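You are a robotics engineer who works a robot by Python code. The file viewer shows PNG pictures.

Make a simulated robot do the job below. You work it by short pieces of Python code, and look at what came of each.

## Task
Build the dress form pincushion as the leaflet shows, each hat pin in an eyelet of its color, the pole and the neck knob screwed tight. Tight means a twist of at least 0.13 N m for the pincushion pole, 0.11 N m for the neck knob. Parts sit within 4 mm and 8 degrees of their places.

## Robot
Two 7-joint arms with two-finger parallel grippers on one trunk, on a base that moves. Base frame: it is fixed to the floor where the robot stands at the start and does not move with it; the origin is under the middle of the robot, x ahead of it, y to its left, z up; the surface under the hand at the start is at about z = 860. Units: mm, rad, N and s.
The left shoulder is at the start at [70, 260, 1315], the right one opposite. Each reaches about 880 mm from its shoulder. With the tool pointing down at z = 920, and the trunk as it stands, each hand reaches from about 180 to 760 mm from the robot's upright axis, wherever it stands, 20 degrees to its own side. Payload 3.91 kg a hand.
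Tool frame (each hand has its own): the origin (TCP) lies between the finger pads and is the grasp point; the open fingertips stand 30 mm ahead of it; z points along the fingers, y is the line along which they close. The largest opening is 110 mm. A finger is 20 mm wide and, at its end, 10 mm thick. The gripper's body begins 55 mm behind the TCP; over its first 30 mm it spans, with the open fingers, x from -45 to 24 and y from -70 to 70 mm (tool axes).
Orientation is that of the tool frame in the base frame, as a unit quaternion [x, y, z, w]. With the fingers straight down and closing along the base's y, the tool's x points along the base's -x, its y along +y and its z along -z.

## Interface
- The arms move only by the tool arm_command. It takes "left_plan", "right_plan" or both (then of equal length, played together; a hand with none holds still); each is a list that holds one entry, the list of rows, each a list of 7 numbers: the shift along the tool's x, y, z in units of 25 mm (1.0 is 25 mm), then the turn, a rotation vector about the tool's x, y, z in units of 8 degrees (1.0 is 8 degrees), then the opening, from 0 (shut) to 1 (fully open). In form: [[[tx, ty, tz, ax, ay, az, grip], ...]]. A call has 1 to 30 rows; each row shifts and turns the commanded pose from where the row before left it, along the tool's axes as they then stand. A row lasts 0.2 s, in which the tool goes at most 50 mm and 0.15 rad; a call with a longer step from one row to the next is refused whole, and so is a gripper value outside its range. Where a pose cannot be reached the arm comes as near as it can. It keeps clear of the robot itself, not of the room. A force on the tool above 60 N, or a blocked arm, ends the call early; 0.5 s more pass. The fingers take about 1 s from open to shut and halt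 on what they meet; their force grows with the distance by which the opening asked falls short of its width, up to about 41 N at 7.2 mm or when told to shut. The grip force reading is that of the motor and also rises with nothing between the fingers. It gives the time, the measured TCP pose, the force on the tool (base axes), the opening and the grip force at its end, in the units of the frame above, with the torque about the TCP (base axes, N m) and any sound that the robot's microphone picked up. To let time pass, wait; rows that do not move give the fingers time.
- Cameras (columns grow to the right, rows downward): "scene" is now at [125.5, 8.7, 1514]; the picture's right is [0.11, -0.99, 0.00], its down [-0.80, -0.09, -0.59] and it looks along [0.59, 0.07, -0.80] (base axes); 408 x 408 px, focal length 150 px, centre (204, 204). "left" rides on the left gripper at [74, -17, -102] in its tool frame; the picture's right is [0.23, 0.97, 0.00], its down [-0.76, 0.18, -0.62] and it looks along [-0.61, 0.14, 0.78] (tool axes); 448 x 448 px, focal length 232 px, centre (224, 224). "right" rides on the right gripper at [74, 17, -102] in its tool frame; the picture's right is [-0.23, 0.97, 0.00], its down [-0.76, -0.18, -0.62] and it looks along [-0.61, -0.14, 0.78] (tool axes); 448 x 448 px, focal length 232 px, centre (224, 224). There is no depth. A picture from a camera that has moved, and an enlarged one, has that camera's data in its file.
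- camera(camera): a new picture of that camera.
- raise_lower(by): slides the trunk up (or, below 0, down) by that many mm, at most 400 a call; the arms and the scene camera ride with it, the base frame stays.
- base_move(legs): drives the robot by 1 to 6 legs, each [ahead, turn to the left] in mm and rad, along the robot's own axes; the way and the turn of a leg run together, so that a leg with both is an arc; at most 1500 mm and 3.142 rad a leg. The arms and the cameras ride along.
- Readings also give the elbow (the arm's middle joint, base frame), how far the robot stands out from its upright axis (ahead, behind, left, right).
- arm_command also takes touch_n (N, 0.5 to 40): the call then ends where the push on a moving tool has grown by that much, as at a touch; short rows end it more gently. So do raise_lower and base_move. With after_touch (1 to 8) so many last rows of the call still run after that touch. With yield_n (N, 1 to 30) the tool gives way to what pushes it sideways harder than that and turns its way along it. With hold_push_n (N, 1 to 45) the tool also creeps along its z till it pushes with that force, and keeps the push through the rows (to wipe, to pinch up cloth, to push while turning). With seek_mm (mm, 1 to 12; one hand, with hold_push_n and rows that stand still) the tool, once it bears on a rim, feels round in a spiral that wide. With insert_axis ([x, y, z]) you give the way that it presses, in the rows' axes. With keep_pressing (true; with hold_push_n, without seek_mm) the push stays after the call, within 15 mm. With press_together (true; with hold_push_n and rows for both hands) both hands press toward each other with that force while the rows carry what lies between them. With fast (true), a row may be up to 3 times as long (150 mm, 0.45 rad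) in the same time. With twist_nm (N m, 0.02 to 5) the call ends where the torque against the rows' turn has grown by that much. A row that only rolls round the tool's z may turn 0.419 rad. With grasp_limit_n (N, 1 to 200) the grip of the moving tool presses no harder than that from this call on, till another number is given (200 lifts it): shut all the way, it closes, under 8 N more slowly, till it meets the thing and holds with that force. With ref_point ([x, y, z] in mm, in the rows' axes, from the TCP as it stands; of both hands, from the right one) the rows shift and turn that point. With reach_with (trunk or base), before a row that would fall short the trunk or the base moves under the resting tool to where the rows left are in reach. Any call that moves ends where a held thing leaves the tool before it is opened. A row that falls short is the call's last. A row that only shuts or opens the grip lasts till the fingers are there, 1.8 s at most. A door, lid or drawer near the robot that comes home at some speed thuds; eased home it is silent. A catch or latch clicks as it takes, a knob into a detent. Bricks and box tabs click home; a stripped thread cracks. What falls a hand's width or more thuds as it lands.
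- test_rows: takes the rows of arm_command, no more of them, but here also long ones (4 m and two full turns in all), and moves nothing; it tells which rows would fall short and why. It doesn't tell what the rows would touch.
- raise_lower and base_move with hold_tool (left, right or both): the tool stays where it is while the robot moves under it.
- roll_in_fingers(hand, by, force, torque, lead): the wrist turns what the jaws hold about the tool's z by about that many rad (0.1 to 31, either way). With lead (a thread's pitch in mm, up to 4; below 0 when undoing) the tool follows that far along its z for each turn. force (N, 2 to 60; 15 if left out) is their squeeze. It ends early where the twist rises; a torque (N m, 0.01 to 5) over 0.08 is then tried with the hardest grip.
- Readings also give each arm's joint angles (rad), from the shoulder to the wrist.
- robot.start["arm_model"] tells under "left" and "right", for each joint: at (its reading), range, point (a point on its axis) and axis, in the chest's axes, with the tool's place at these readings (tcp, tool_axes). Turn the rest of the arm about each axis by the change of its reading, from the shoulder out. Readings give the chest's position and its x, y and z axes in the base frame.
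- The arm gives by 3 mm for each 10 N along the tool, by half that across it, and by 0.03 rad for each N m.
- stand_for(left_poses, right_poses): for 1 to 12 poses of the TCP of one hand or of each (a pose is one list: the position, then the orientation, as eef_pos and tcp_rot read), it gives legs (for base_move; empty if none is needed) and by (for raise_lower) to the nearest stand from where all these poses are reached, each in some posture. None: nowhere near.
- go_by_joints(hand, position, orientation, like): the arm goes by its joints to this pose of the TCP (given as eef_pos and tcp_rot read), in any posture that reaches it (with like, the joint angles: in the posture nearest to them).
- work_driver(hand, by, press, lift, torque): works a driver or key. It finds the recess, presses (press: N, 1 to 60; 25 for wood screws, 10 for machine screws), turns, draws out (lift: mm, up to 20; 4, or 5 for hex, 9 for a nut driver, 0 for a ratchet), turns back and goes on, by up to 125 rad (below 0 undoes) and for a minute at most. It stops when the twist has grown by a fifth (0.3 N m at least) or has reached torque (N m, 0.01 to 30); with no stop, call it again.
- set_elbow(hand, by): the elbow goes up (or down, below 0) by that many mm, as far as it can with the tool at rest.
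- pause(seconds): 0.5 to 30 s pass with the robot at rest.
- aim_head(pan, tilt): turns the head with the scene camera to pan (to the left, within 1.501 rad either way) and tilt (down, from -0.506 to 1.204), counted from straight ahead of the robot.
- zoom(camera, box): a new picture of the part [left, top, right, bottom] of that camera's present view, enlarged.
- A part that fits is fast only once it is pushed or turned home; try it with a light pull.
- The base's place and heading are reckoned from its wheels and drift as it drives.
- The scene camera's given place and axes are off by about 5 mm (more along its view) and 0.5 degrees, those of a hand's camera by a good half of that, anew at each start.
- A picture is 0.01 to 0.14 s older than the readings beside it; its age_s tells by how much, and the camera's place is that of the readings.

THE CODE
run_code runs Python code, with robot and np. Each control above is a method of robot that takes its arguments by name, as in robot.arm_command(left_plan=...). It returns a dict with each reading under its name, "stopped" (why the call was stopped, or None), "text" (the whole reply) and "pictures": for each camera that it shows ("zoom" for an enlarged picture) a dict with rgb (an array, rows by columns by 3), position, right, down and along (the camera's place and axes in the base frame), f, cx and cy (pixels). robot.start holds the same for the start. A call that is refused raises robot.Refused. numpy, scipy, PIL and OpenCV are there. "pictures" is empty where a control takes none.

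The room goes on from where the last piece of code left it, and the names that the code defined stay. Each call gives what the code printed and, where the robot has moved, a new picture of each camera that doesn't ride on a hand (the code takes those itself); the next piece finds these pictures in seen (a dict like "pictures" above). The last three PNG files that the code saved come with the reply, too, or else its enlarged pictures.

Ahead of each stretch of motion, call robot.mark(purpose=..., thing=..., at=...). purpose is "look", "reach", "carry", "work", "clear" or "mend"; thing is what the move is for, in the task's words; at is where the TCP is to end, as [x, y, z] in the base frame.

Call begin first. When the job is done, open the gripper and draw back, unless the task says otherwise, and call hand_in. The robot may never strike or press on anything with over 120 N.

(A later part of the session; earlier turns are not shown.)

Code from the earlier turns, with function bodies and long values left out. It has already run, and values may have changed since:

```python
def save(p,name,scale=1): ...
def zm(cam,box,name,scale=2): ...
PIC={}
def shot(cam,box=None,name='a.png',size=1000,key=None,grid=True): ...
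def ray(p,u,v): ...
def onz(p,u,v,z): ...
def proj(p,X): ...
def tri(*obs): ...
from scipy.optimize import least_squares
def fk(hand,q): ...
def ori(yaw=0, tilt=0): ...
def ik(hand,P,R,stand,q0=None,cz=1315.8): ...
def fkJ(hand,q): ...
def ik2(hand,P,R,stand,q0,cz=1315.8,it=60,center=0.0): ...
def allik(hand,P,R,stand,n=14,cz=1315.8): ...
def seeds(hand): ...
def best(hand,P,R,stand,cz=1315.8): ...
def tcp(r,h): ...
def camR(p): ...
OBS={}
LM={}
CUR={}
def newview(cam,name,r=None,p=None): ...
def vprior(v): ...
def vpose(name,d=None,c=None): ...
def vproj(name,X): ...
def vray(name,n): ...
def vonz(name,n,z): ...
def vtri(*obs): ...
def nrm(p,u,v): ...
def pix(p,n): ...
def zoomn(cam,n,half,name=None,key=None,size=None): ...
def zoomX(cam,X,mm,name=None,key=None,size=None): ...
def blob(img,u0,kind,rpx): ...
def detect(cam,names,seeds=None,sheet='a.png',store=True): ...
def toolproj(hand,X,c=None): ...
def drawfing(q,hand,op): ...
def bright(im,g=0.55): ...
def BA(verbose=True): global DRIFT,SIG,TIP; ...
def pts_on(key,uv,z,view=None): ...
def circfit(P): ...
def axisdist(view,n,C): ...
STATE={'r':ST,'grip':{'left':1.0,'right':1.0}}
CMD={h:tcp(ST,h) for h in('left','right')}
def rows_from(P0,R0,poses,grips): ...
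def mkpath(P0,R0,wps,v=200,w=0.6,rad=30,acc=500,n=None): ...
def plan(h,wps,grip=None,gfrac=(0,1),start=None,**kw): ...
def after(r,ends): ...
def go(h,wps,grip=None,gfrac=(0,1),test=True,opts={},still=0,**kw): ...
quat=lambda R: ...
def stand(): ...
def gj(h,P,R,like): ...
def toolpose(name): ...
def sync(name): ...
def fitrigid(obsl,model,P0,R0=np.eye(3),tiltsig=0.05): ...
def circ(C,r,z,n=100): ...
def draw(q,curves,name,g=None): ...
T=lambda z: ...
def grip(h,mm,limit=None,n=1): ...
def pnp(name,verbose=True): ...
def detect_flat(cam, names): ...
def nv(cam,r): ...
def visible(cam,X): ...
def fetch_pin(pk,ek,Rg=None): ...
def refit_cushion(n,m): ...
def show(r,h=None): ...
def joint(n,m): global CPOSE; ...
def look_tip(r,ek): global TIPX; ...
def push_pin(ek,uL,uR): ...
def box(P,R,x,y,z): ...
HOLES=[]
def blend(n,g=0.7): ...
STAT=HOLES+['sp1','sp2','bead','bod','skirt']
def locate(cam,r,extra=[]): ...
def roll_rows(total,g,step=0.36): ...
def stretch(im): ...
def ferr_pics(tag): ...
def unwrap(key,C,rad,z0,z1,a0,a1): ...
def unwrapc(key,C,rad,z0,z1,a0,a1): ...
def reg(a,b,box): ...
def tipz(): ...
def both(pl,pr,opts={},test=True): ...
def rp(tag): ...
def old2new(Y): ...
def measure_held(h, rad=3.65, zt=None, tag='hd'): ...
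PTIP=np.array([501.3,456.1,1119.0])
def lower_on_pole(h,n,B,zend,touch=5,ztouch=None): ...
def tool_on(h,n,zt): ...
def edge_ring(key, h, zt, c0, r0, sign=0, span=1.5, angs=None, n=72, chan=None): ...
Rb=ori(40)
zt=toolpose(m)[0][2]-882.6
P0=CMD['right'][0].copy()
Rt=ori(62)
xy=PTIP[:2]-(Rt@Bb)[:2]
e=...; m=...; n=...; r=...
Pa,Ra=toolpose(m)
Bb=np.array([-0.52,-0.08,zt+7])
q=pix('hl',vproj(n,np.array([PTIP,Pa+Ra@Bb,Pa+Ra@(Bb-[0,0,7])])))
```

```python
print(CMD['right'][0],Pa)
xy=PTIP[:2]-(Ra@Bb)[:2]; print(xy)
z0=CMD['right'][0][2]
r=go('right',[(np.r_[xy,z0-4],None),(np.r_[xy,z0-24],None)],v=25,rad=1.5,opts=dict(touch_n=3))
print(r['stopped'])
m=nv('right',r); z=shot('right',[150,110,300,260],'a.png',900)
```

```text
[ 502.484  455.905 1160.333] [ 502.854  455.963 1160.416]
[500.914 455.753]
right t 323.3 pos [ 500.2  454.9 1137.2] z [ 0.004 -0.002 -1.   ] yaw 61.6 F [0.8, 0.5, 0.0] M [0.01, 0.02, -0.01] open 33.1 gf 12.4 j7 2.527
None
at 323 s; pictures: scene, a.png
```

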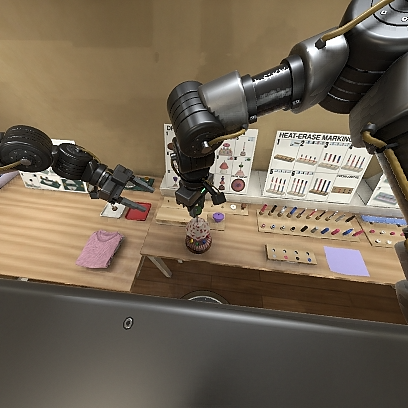

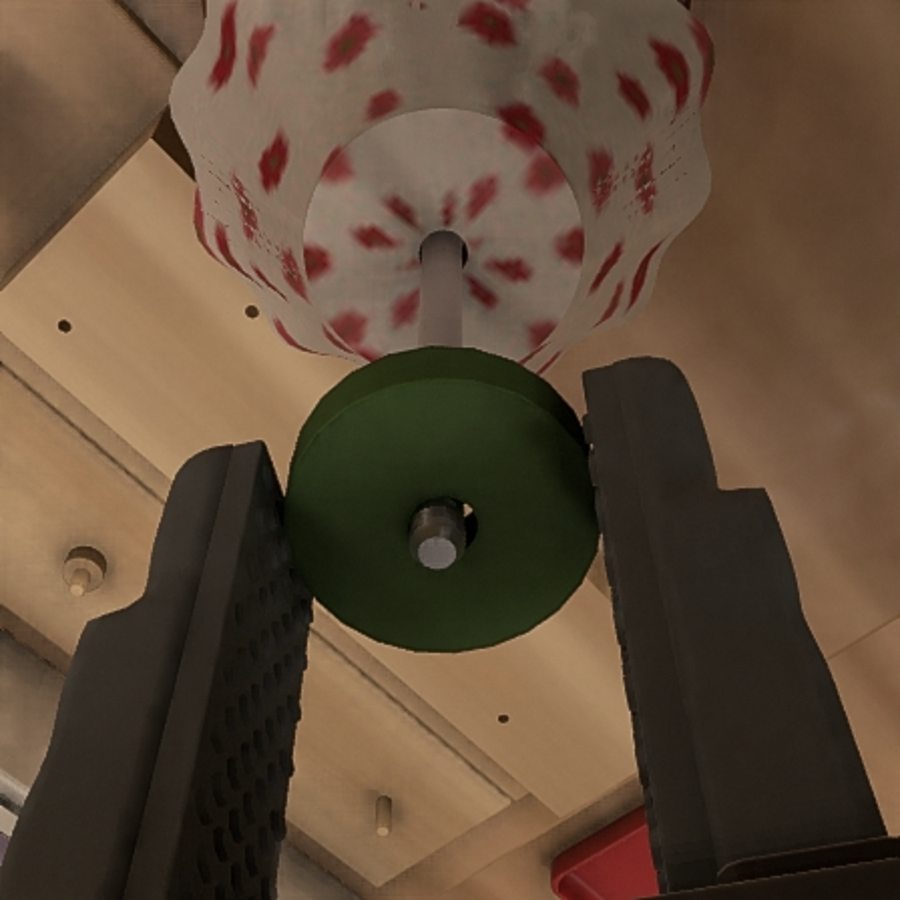

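```python
m=locate('right',r); m=CUR['right']
zoomX('right',[607,376,915],50,'b.png',key='bodR1',size=900)
n=nv('left',r); detect_flat('left',HOLES); pnp(n)
zoomX('left',[607,376,900],50,'c.png',key='bodL1',size=900)
P0=CMD['right'][0].copy()
xy=P0[:2]-0.7*Rt[:2,1]
r=go('right',[(np.r_[xy,1068.],None)],v=60,acc=200)
n=nv('left',r); detect_flat('left',HOLES); pnp(n)
zoomX('left',[501,456,1075],65,'a.png',key='hl',size=900)
```

```text
R133 4 rms 0.14 max 0.19 d [ 0.04 -0.19  0.51  0.03  0.06  0.  ]
L134 4 rms 0.04 max 0.06 d [ 0.15 -0.36 -0.65  0.17  0.05  0.02]
right t 325.2 pos [ 501.6  456.3 1068.8] z [ 0.004 -0.002 -1.   ] yaw 61.6 F [0.0, -0.2, 0.7] M [0.01, 0.0, -0.04] open 33.1 gf 12.2 j7 2.524
L135 4 rms 0.05 max 0.07 d [ 0.28 -0.2  -0.17  0.12  0.06  0.03]
at 325 s; pictures: scene, b.png, c.png, a.png
```

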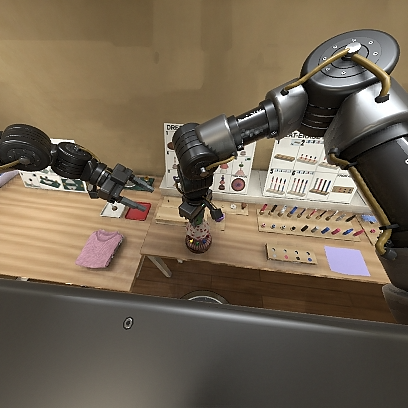

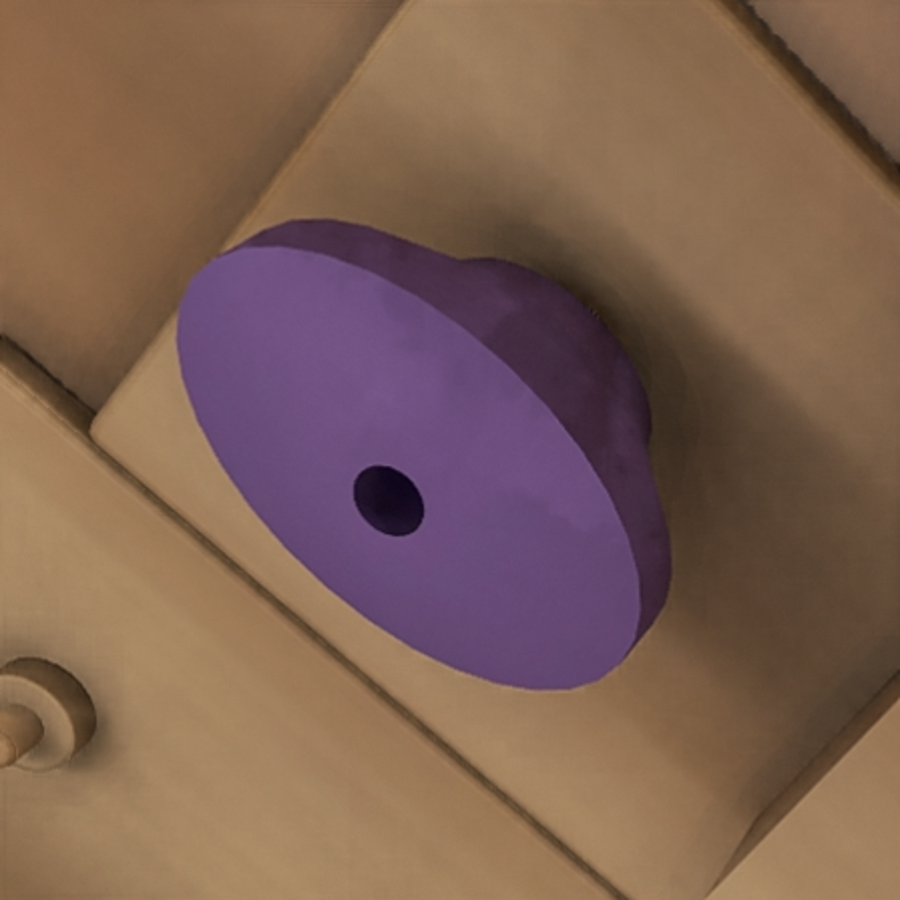

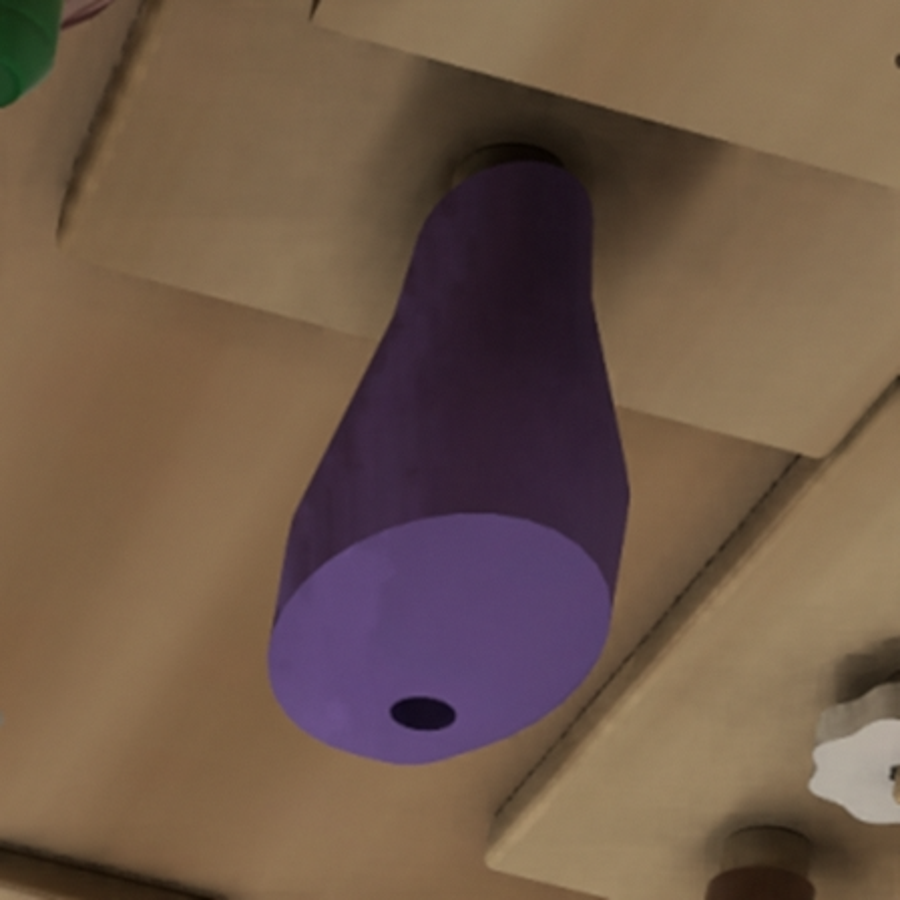

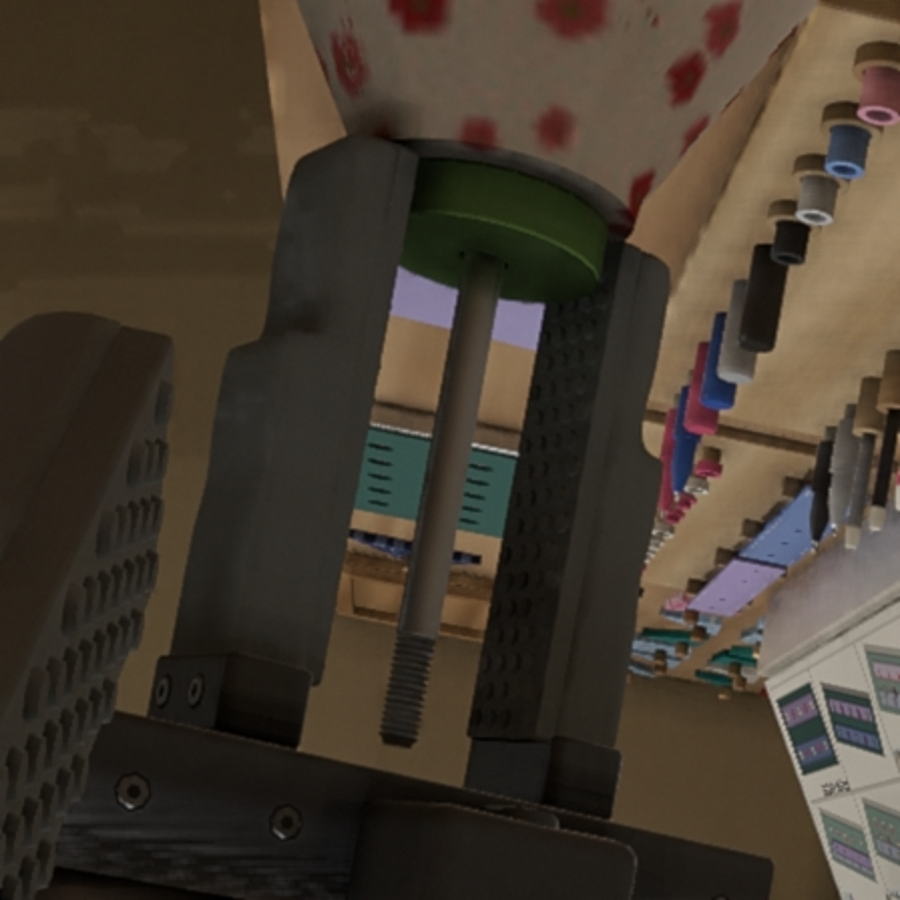

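```python
uR=[(178,325),(215,258),(270,247),(380,276),(500,360),(590,465),(638,590),(620,662),(555,690),(420,653),(300,563),(210,435)]
uL=[(269,660),(300,583),(380,530),(475,513),(560,534),(612,610),(585,680),(300,722)]
def ell(c,a,b,ph,z,n=120):
    t=np.linspace(0,2*np.pi,n); X=np.c_[b*np.cos(t),a*np.sin(t)]; Rz=np.array([[np.cos(ph),-np.sin(ph)],[np.sin(ph),np.cos(ph)]]); return np.c_[X@Rz.T+c[:2],t*0+z]
def f(x):
    P=np.r_[pts_on('bodR1',uR,x[5]),pts_on('bodL1',uL,x[5])][:,:2]-x[:2]; ph=x[4]; Q=P@np.array([[np.cos(ph),-np.sin(ph)],[np.sin(ph),np.cos(ph)]])
    return (np.hypot(Q[:,0]/x[3],Q[:,1]/x[2])-1)*22
s=least_squares(f,[609,376,28,19,0,922]); print(s.x,np.degrees(s.x[4]),s.fun.round(2))
print(vtri((PIC['bodR1']['view'],nrm('bodR1',389,500)),(PIC['bodL1']['view'],nrm('bodL1',423,713))))
x=s.x
cur=[ell(x,x[2],x[3],x[4],x[5]),ell(x,x[2],x[3],x[4],x[5]-12),ell(x,16,11,x[4],x[5]-35),ell(x,14,9.5,x[4],875.5)]
draw(PIC['bodR1'],cur,'a.png',0.6); draw(PIC['bodL1'],cur,'b.png',0.6)
```

```text
[609.175 375.606  26.679  17.537  -0.004 921.566] -0.23771207854801246 [ 0.19  0.28  0.06 -0.02 -0.27 -0.19 -0.06  0.14  0.14  0.23  0.19 -0.41 -0.02  0.35  0.24 -0.08 -0.32 -0.15 -0.06 -0.27]
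(array([609.052, 375.516, 929.669]), [0.06, 0.06])
at 325 s; pictures: a.png, b.png
```

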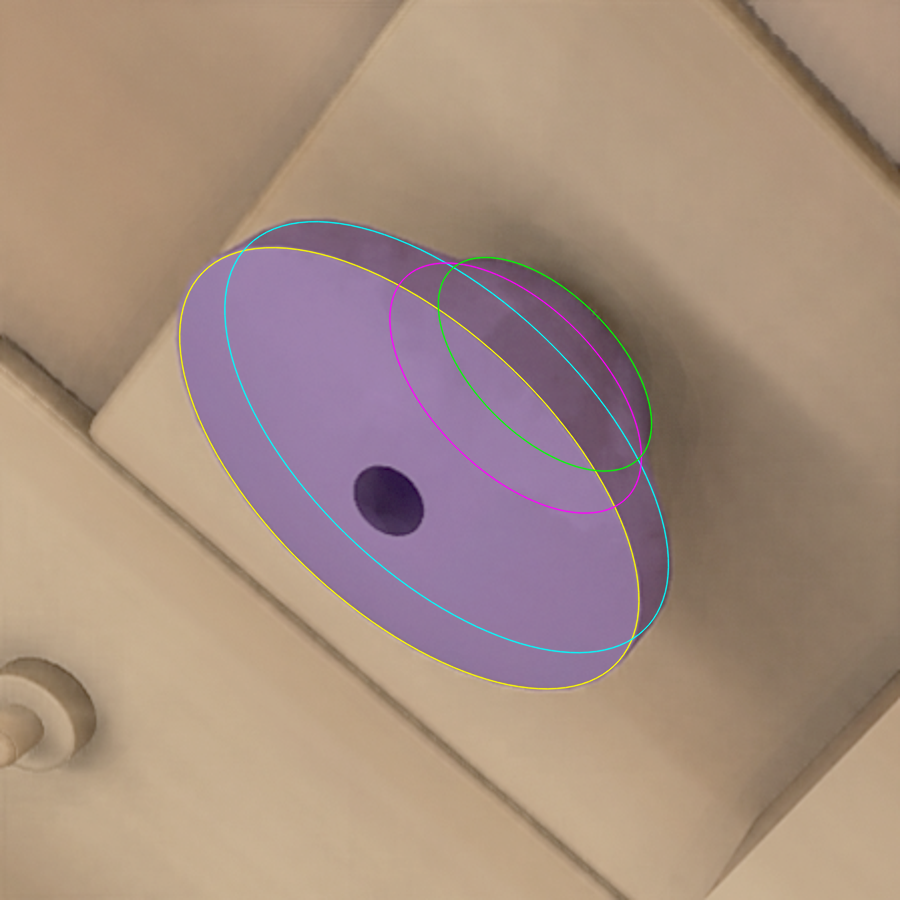

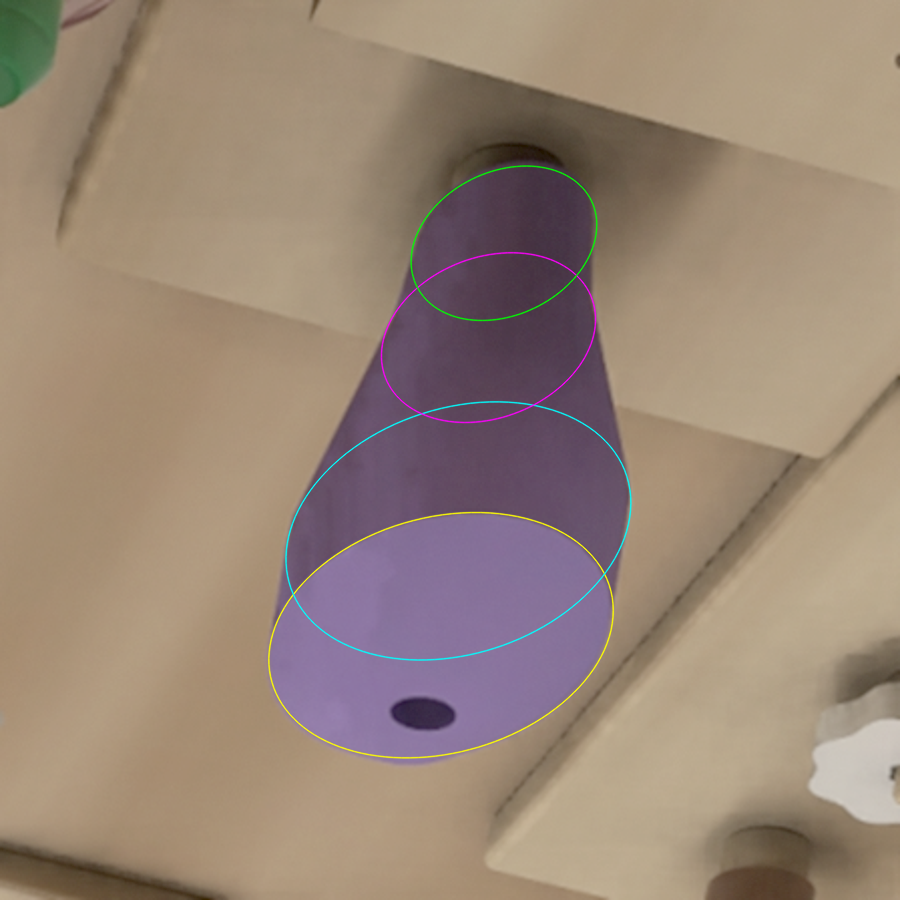

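```python
robot.mark(purpose='clear',thing='green belt',at=[501,456,1180])
r=grip('right',46)
P0=CMD['right'][0].copy()
Rbo=ori(90)
LM['bod']=np.array([609.05,375.6,929.9])
robot.mark(purpose='reach',thing='purple bodice',at=[609,375.6,935])
r=go('right',[(np.r_[P0[:2],1185.],Rt),(np.array([609,372,1160.]),Rbo),(np.array([609,375.6,966.]),Rbo)],grip=52/110,gfrac=(0.5,1),v=220,rad=25)
m=locate('right',r); m=CUR['right']
print(OBS[m].keys(),toolpose(m)[0])
shot('right',None,'a.png',900)
n=nv('left',r); detect_flat('left',HOLES); pnp(n)
zoomX('left',[520,440,1030],110,'b.png',key='hl',size=900)
```

```text
right t 326.0 pos [ 501.6  455.1 1069.9] z [ 0.004 -0.002 -1.   ] yaw 61.6 F [-1.0, 0.1, 0.7] M [0.0, 0.01, -0.02] open 46.2 gf 0.0 j7 2.524
right t 329.2 pos [609.  375.1 967.1] z [ 0.  0. -1.] yaw 89.8 F [0.7, -0.3, 0.8] M [-0.01, -0.02, -0.02] open 52.1 gf 0.1 j7 1.632
R136 2 rms 0.09 max 0.09 d [ 0.95 -0.37  0.21  0.16  0.08  0.04]
dict_keys(['hpB1', 'bod']) [607.721 375.094 966.031]
L137 4 rms 0.04 max 0.06 d [ 0.29 -0.18 -0.2   0.12  0.06  0.04]
at 329 s; pictures: scene, a.png, b.png
```

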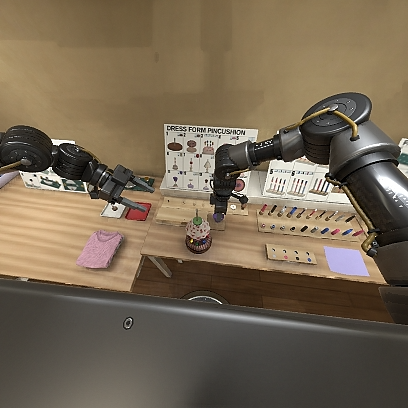

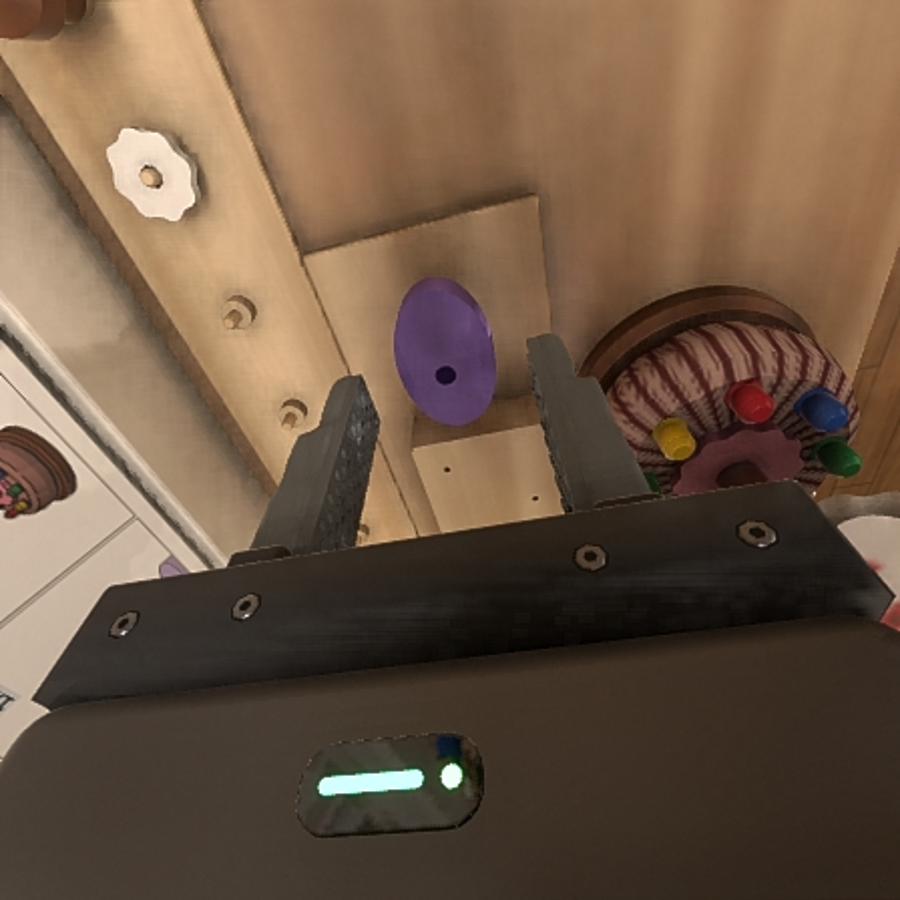

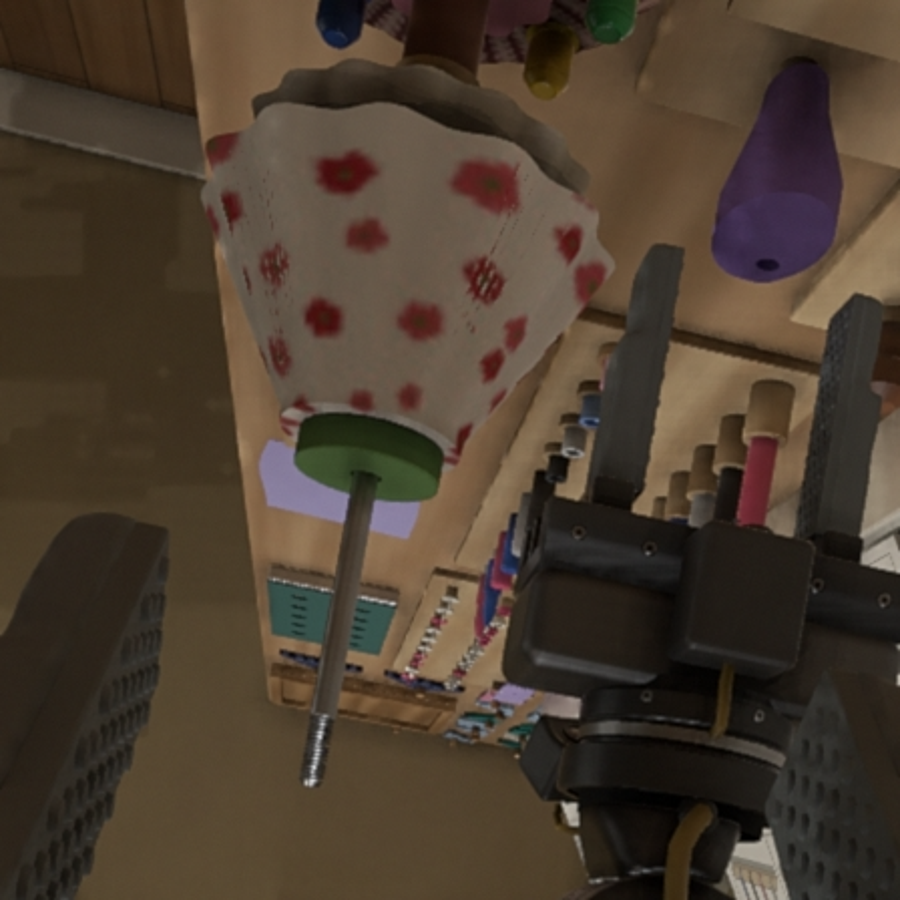

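```python
blend(m,0.8)
r=go('right',[(np.r_[LM['bod'][:2],935.],Rbo)],v=90,grip=48/110)
m=locate('right',r); m=CUR['right']; Pa,Ra=toolpose(m); print(Pa,OBS[m].keys(),(LM['bod']-Pa)@Ra)
z=shot('right',[150,110,300,260],'a.png',900)
```

```text
right t 330.4 pos [608.3 374.6 936. ] z [-0.    -0.003 -1.   ] yaw 89.8 F [0.6, 0.0, 0.5] M [0.02, -0.01, 0.0] open 47.9 gf 0.1 j7 1.609
R138 1 rms 0.03 max 0.03 d [-0.38 -0.37 -0.02  0.05 -0.05 -0.  ]
[608.96  375.125 935.978] dict_keys(['bod']) [-0.491 -0.078  6.077]
at 330 s; pictures: scene, a.png
```

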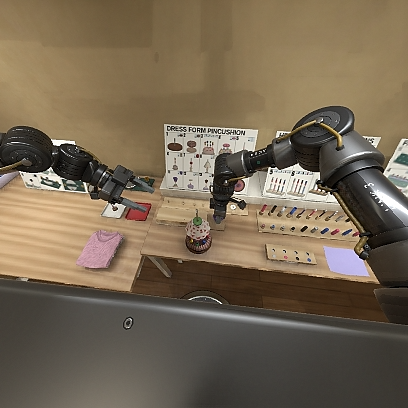

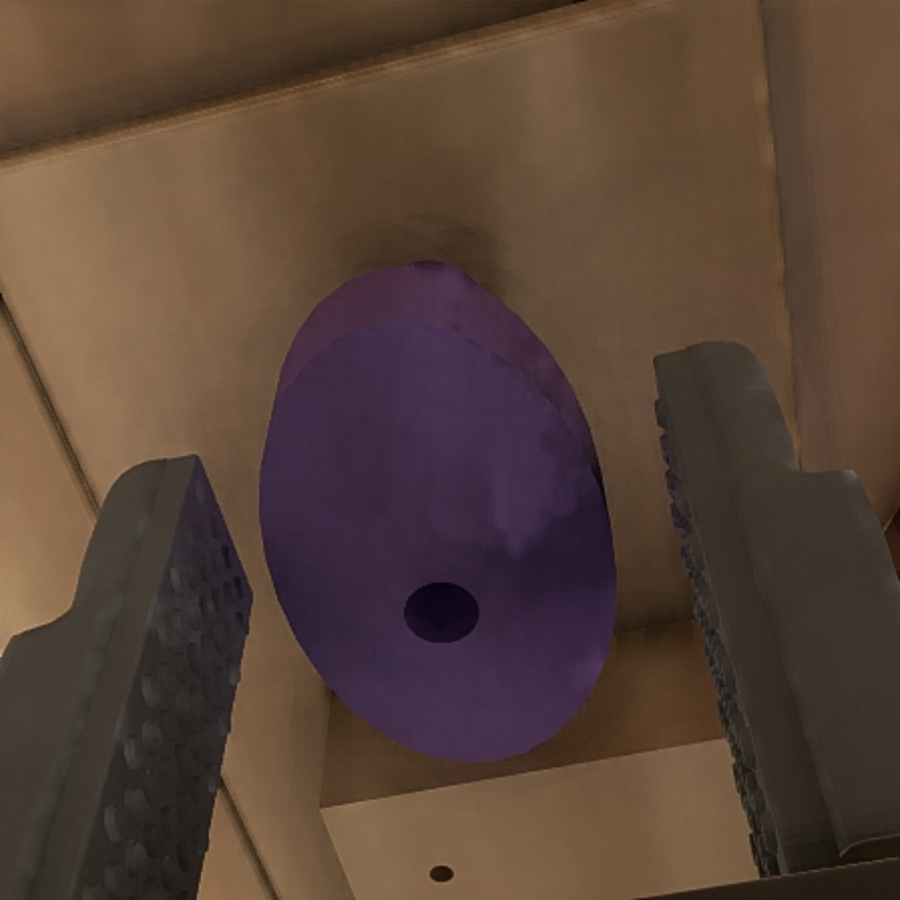

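```python
r=grip('right',0,limit=15)
m=nv('right',r); z=shot('right',[150,110,300,260],'a.png',900)
ztb=6.0
e=edge_ring('a.png','right',ztb,[-0.5,0],3.65,span=1.2); print(e)
Bb=np.r_[e[0][:2],ztb+54.3]
STAT.remove('bod')
P0=CMD['right'][0].copy()
robot.mark(purpose='carry',thing='purple bodice',at=[501.3,456.1,1103])
r=go('right',[(P0+[0,0,30],None)],v=50)
print(r['stopped'],[k for k in r if 'force' in k])
```

```text
right t 332.2 pos [607.9 374.8 935.5] z [-0.    -0.003 -1.   ] yaw 89.8 F [-0.1, -0.5, 0.3] M [-0.01, -0.05, 0.0] open 34.5 gf 12.3 j7 1.611
(array([-1.204, -0.132,  3.664]), np.float64(1.0))
right t 333.4 pos [609.6 376.2 964.8] z [-0.    -0.003 -1.   ] yaw 89.8 F [-0.7, -0.6, 0.9] M [-0.01, -0.02, -0.06] open 34.5 gf 11.9 j7 1.63
None ['left_ft_force', 'left_grasp_force', 'right_ft_force', 'right_grasp_force']
at 333 s; pictures: scene, a.png
```

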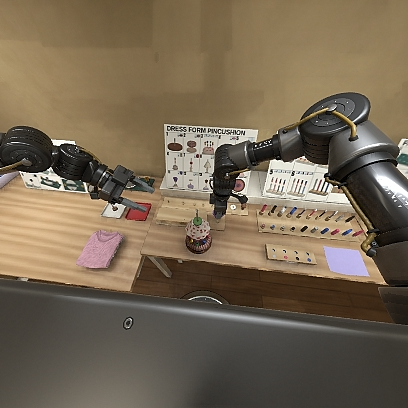

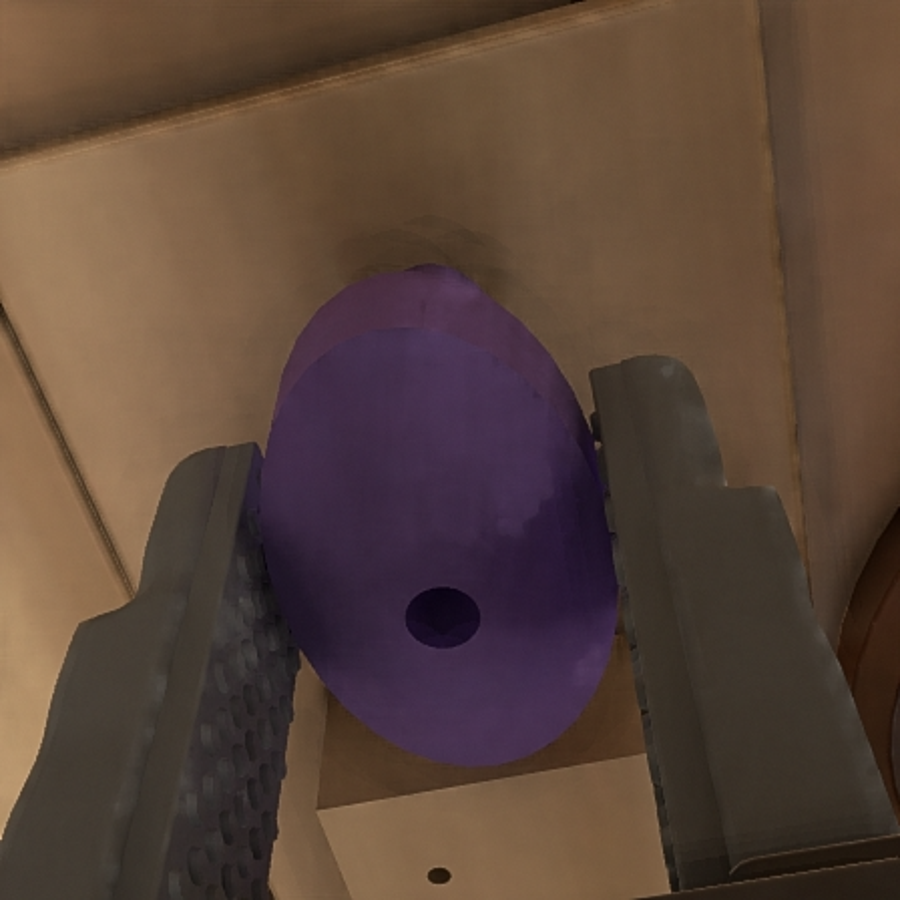

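```python
Rt=ori(91.5)
Bb=np.array([-0.9,-0.1,60.0])
xy=PTIP[:2]-(Rt@Bb)[:2]
r=go('right',[(np.array([609,376,1100.]),Rbo),(np.array([590,390,1208.]),Rt),(np.r_[xy,1208.],Rt),(np.r_[xy,1189.],Rt)],v=220,rad=20)
m=locate('right',r); m=CUR['right']; print(toolpose(m)[0],OBS[m].keys())
z=shot('right',[150,110,300,260],'a.png',900); PIC['a.png']['view']=m
e=edge_ring('a.png','right',ztb-0.4,[-0.9,0],3.65,span=1.2); print(e)
n=nv('left',r); detect_flat('left',HOLES); pnp(n)
zoomX('left',[501,456,1140],50,'b.png',key='hl',size=900)
zoomX('scene',[501,456,1140],60,'c.png',key='hs',size=900)
```

```text
right t 336.2 pos [ 499.7  457.  1189.4] z [-0.003 -0.    -1.   ] yaw 91.5 F [-0.2, 0.8, 0.3] M [-0.01, -0.01, 0.03] open 34.5 gf 11.9 j7 1.991
R140 4 rms 0.09 max 0.10 d [-0.43 -0.32  0.    0.12 -0.17 -0.08]
[ 500.315  455.961 1188.361] dict_keys(['hpR1', 'hpG1', 'hpB1', 'hpY1'])
(array([-0.948, -0.064,  3.649]), np.float64(1.0))
L141 4 rms 0.05 max 0.06 d [ 0.35 -0.22 -0.1   0.12  0.06  0.02]
at 336 s; pictures: scene, a.png, b.png, c.png
```

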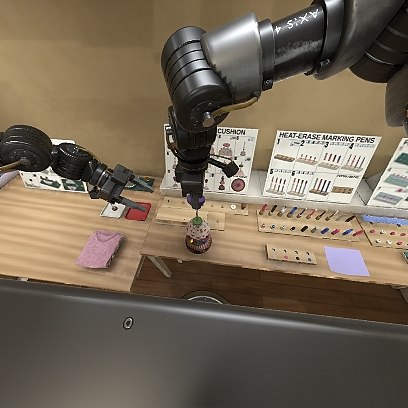

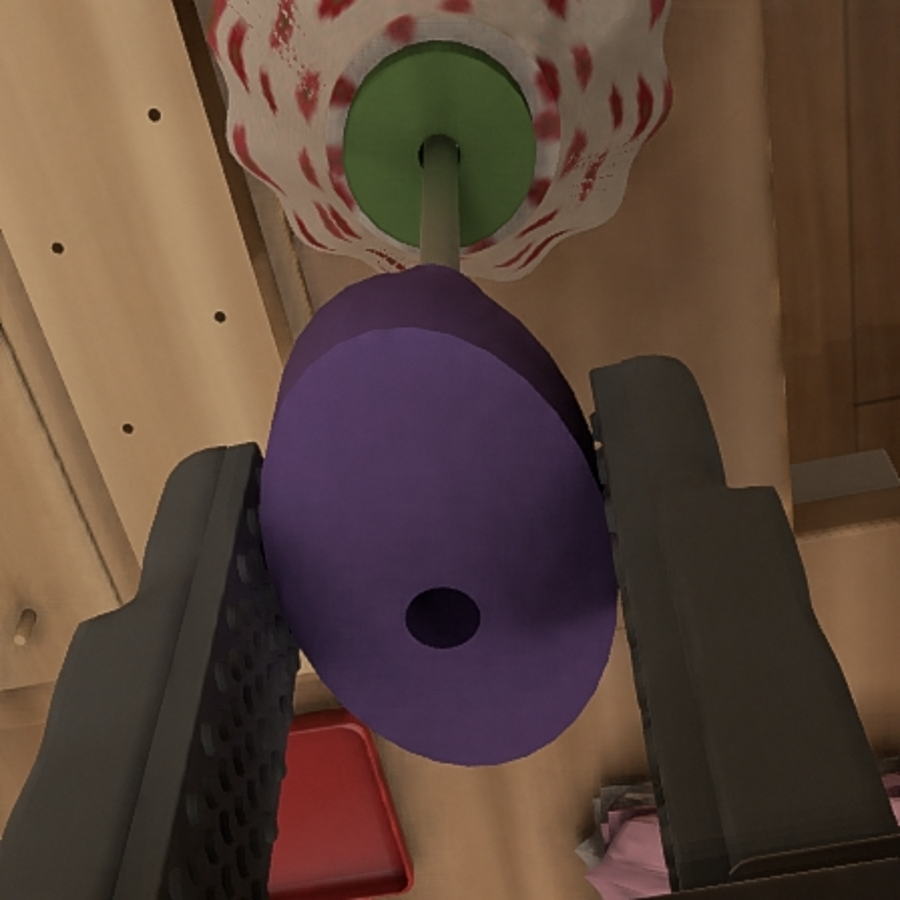

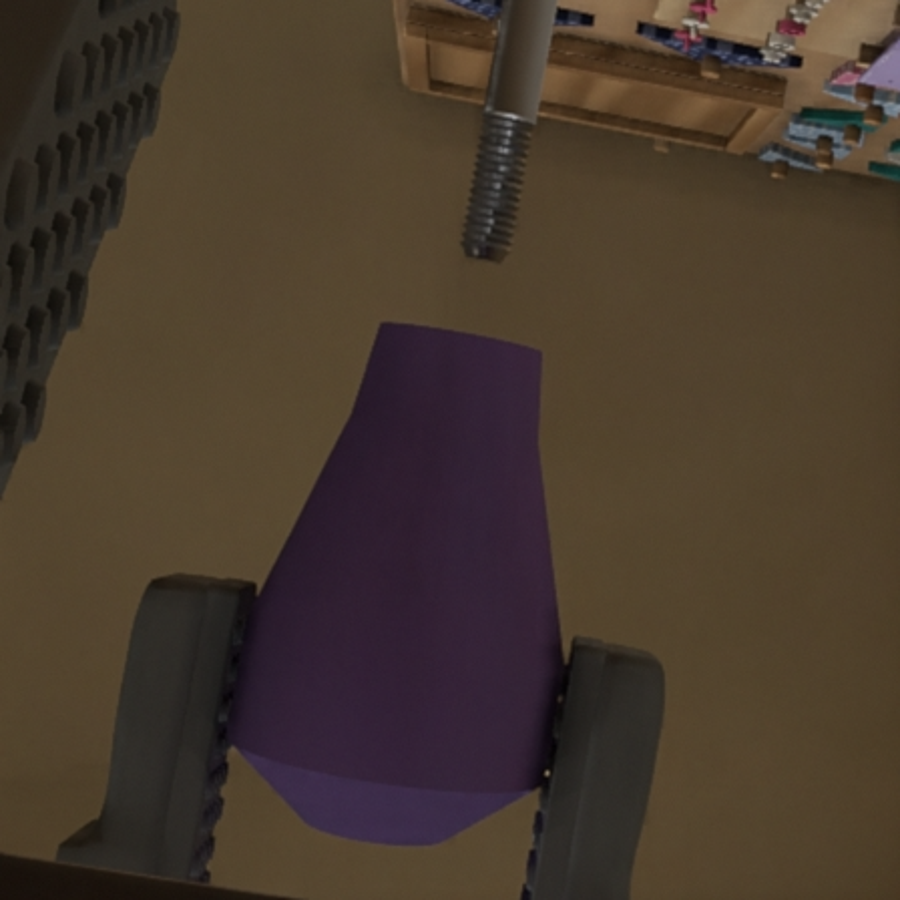

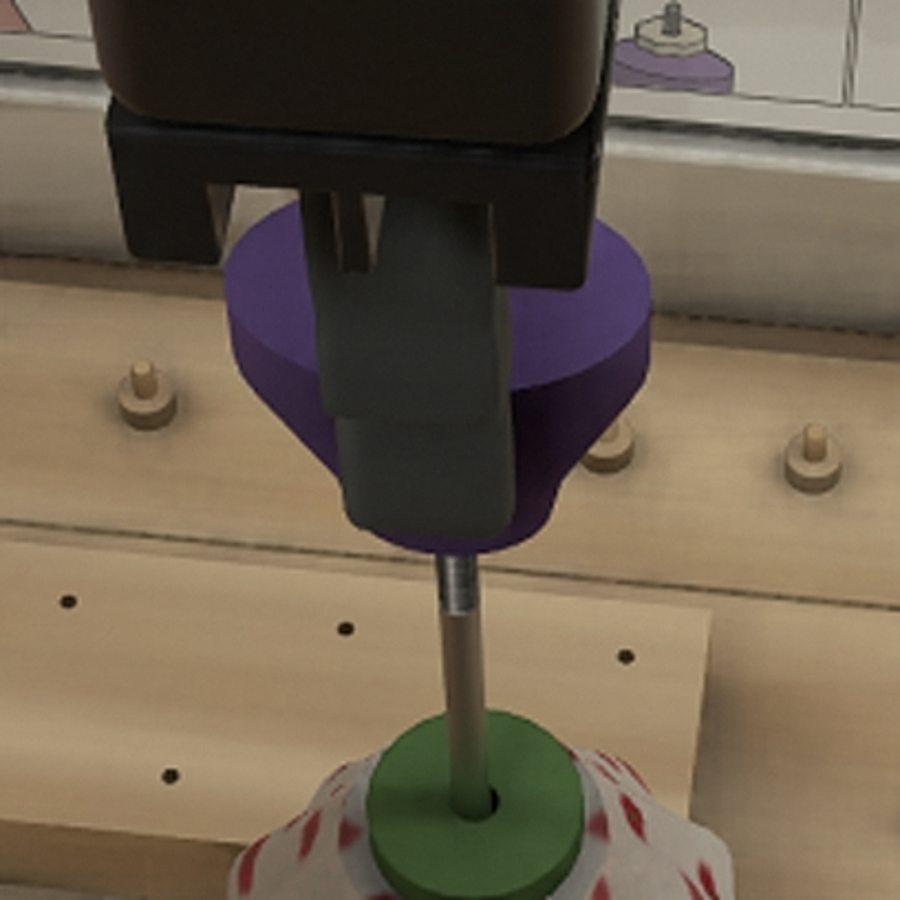

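```python
Pa,Ra=toolpose(m)
Bb=np.array([-0.95,-0.07,59.8])
print('bore-tip',Pa+Ra@Bb-PTIP, Ra[:,2])
print('tip',axisdist(n,nrm('hl',484,260),PTIP),'bottom',axisdist(n,nrm('hl',461.5,337),PTIP))
for zz in [1042,1043,1044]: print(zz,circfit(pts_on('a.png',[(344,150),(440,47),(535,150),(372,78),(510,78),(372,222),(508,222)],zz)))
print('scene bod edges');
```

```text
bore-tip [-0.998  0.658  9.559] [-0.001 -0.003 -1.   ]
tip (0.3, 1118.5) bottom (1.2, 1127.4)
1042 (array([501.215, 456.664]), np.float64(17.2437029212212), np.float64(0.4681594169412584))
1043 (array([501.145, 456.357]), np.float64(17.17495201989262), np.float64(0.46629285835443923))
1044 (array([501.076, 456.05 ]), np.float64(17.10620111856284), np.float64(0.46442629976596095))
scene bod edges
at 336 s; pictures: none, as the robot has not moved
```

```python
blend(m,0.8)
xy=PTIP[:2]+[0,0.1]-(Ra@Bb)[:2]; print(xy,CMD['right'][0])
z0=CMD['right'][0][2]
r=go('right',[(np.r_[xy,z0-3],None),(np.r_[xy,z0-22],None)],v=25,rad=1.5,opts=dict(touch_n=3))
print(r['stopped'])
n=nv('left',r); detect_flat('left',HOLES); pnp(n)
zoomX('left',[501,456,1120],50,'b.png',key='hl',size=900)
```

```text
[501.313 455.403] [ 500.497  455.808 1188.489]
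right t 337.7 pos [ 502.   454.6 1168.3] z [-0.004 -0.001 -1.   ] yaw 91.6 F [-0.4, 0.4, -1.3] M [0.01, 0.02, 0.0] open 34.5 gf 12.4 j7 2.0
None
L142 4 rms 0.04 max 0.07 d [ 0.33 -0.18 -0.14  0.13  0.05  0.04]
at 338 s; pictures: scene, b.png
```

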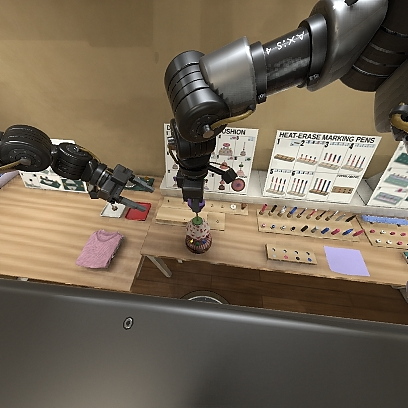

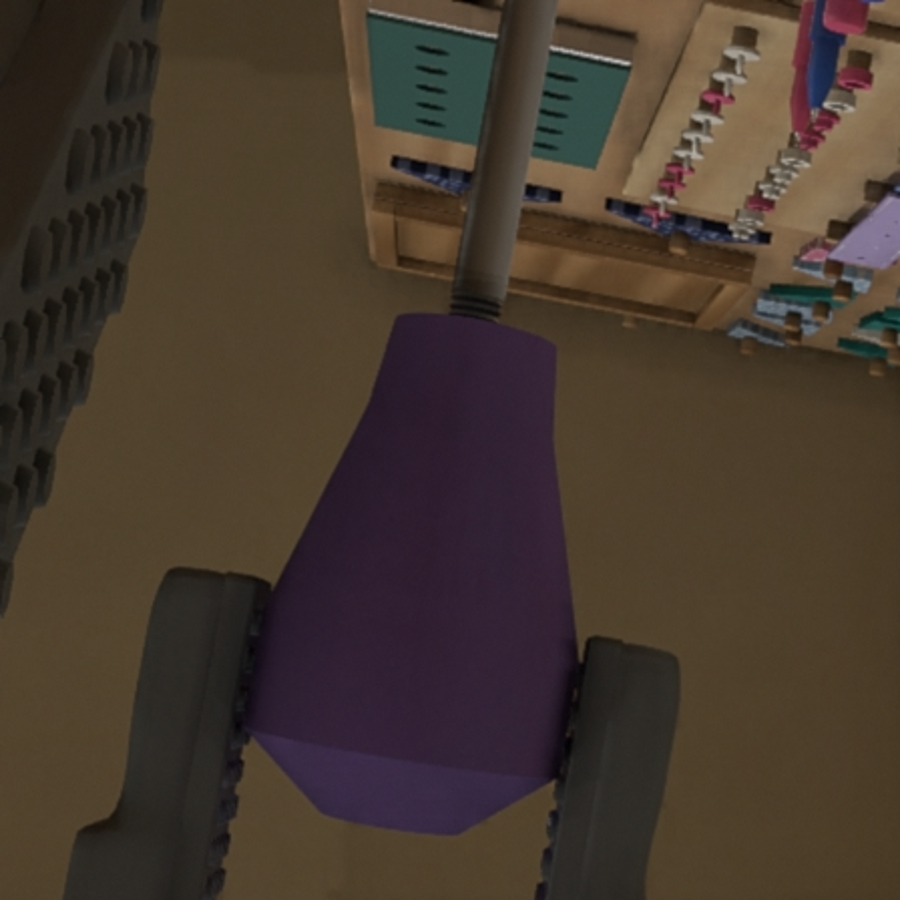

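```python
P0=CMD['right'][0].copy()
r=go('right',[(np.r_[P0[:2],1112.],None)],v=55,acc=200)
if r['stopped'] is None and np.linalg.norm(r['right_ft_force'])<3:
    r=go('right',[(np.r_[P0[:2],1099.],None)],v=10,opts=dict(touch_n=3))
print(r['stopped'])
n=nv('left',r); detect_flat('left',HOLES); pnp(n)
zoomX('left',[501,456,1075],65,'b.png',key='hl',size=900)
m=nv('right',r); z=shot('right',[150,110,300,260],'a.png',900)
```

```text
right t 339.4 pos [ 502.8  455.3 1112.5] z [-0.003 -0.    -1.   ] yaw 91.5 F [-1.0, 0.0, 0.2] M [-0.01, 0.02, 0.03] open 34.5 gf 12.4 j7 2.012
right t 341.1 pos [ 502.3  456.4 1106.1] z [-0.001  0.001 -1.   ] yaw 91.6 F [-0.6, -0.3, 1.7] M [-0.04, -0.01, -0.01] open 34.5 gf 12.3 j7 2.012
>> stopped in row 6 (right hand): the force on the tool changed by as much as was asked; the commanded pose now lies on the row's line, as far along as the tool got
stopped in row 6 (right hand): the force on the tool changed by as much as was asked; the commanded pose now lies on the row's line, as far along as the tool got
L143 4 rms 0.04 max 0.06 d [ 0.31 -0.18 -0.13  0.12  0.05  0.04]
at 341 s; pictures: scene, b.png, a.png
```

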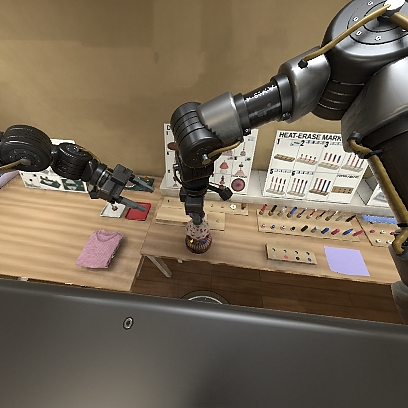

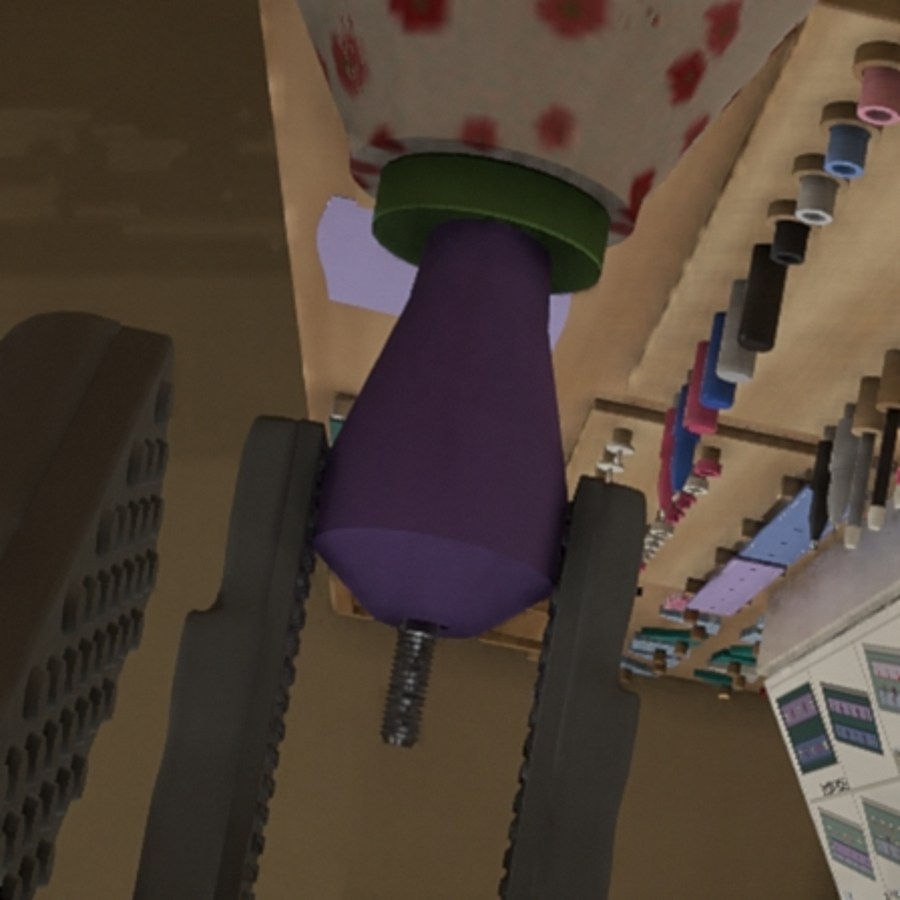

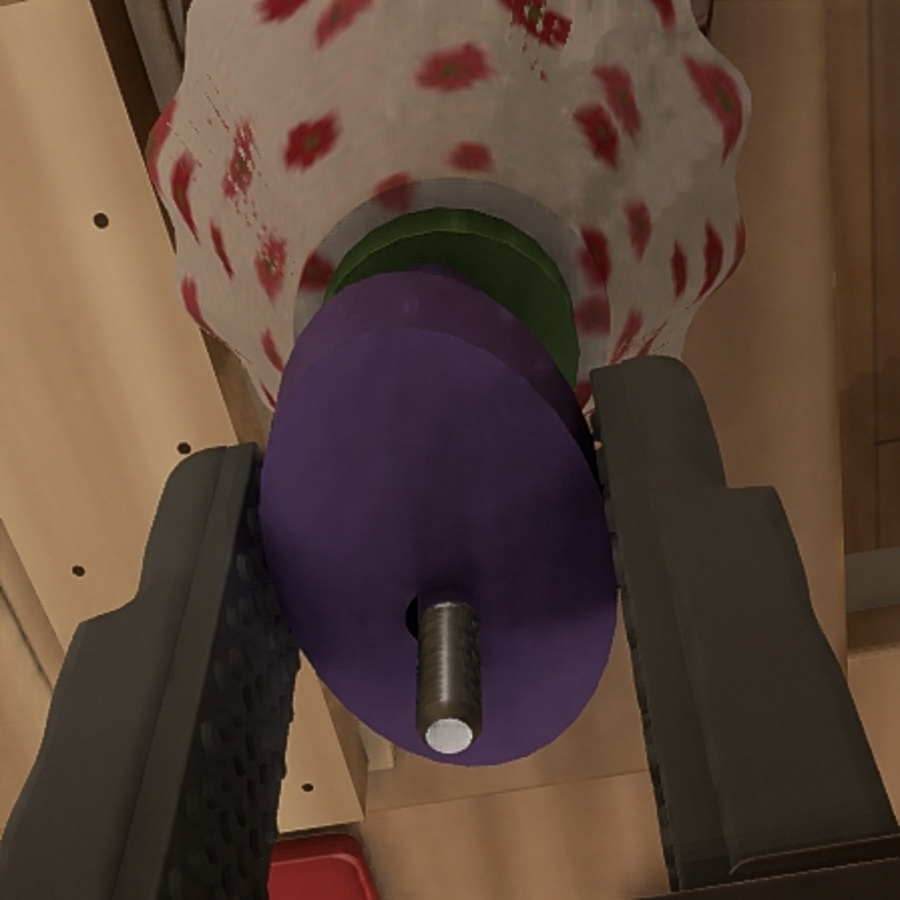

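```python
robot.mark(purpose='clear',thing='purple bodice',at=[501,456,1180])
r=grip('right',46)
P=pts_on('knobR',[(675,578),(735,504),(822,507),(897,576),(908,665),(852,731),(768,725),(692,660)],880.4)[:,:2]-LM['collar'][:2]
print(np.degrees(np.arctan2(P[:,1],P[:,0]))%45)
m=locate('right',r); m=CUR['right']
n=nv('left',r); detect_flat('left',HOLES); pnp(n)
s=nv('scene',r)
cur=[np.array([[751,200,924],[751,800,924]]),np.array([[747,200,917],[747,800,917]]),np.array([[891,200,1195],[891,800,1195]]),np.array([[751,300,924],[891,300,1195]])]
cur=[np.linspace(c[0],c[1],30) for c in cur]
q=zoomX('left',[760,330,940],120,None,key='t',size=900); draw(q,cur,'a.png')
q=zoomX('scene',[760,330,940],150,None,key='t',size=900); draw(q,cur,'b.png')
zoomX('left',[501,456,1075],65,'c.png',key='hl',size=900)
```

```text
right t 341.9 pos [ 502.3  456.2 1106.4] z [-0.001  0.001 -1.   ] yaw 91.6 F [0.6, -0.8, 0.1] M [-0.02, -0.01, -0.02] open 45.7 gf 0.0 j7 2.011
[ 4.143 43.671  3.465  4.514  4.786  0.065  1.77  44.714]
R145 4 rms 0.05 max 0.08 d [-0.31 -0.82 -0.68  0.19 -0.18  0.09]
L146 4 rms 0.04 max 0.06 d [ 0.31 -0.19 -0.16  0.12  0.05  0.03]
at 342 s; pictures: scene, a.png, b.png, c.png
```

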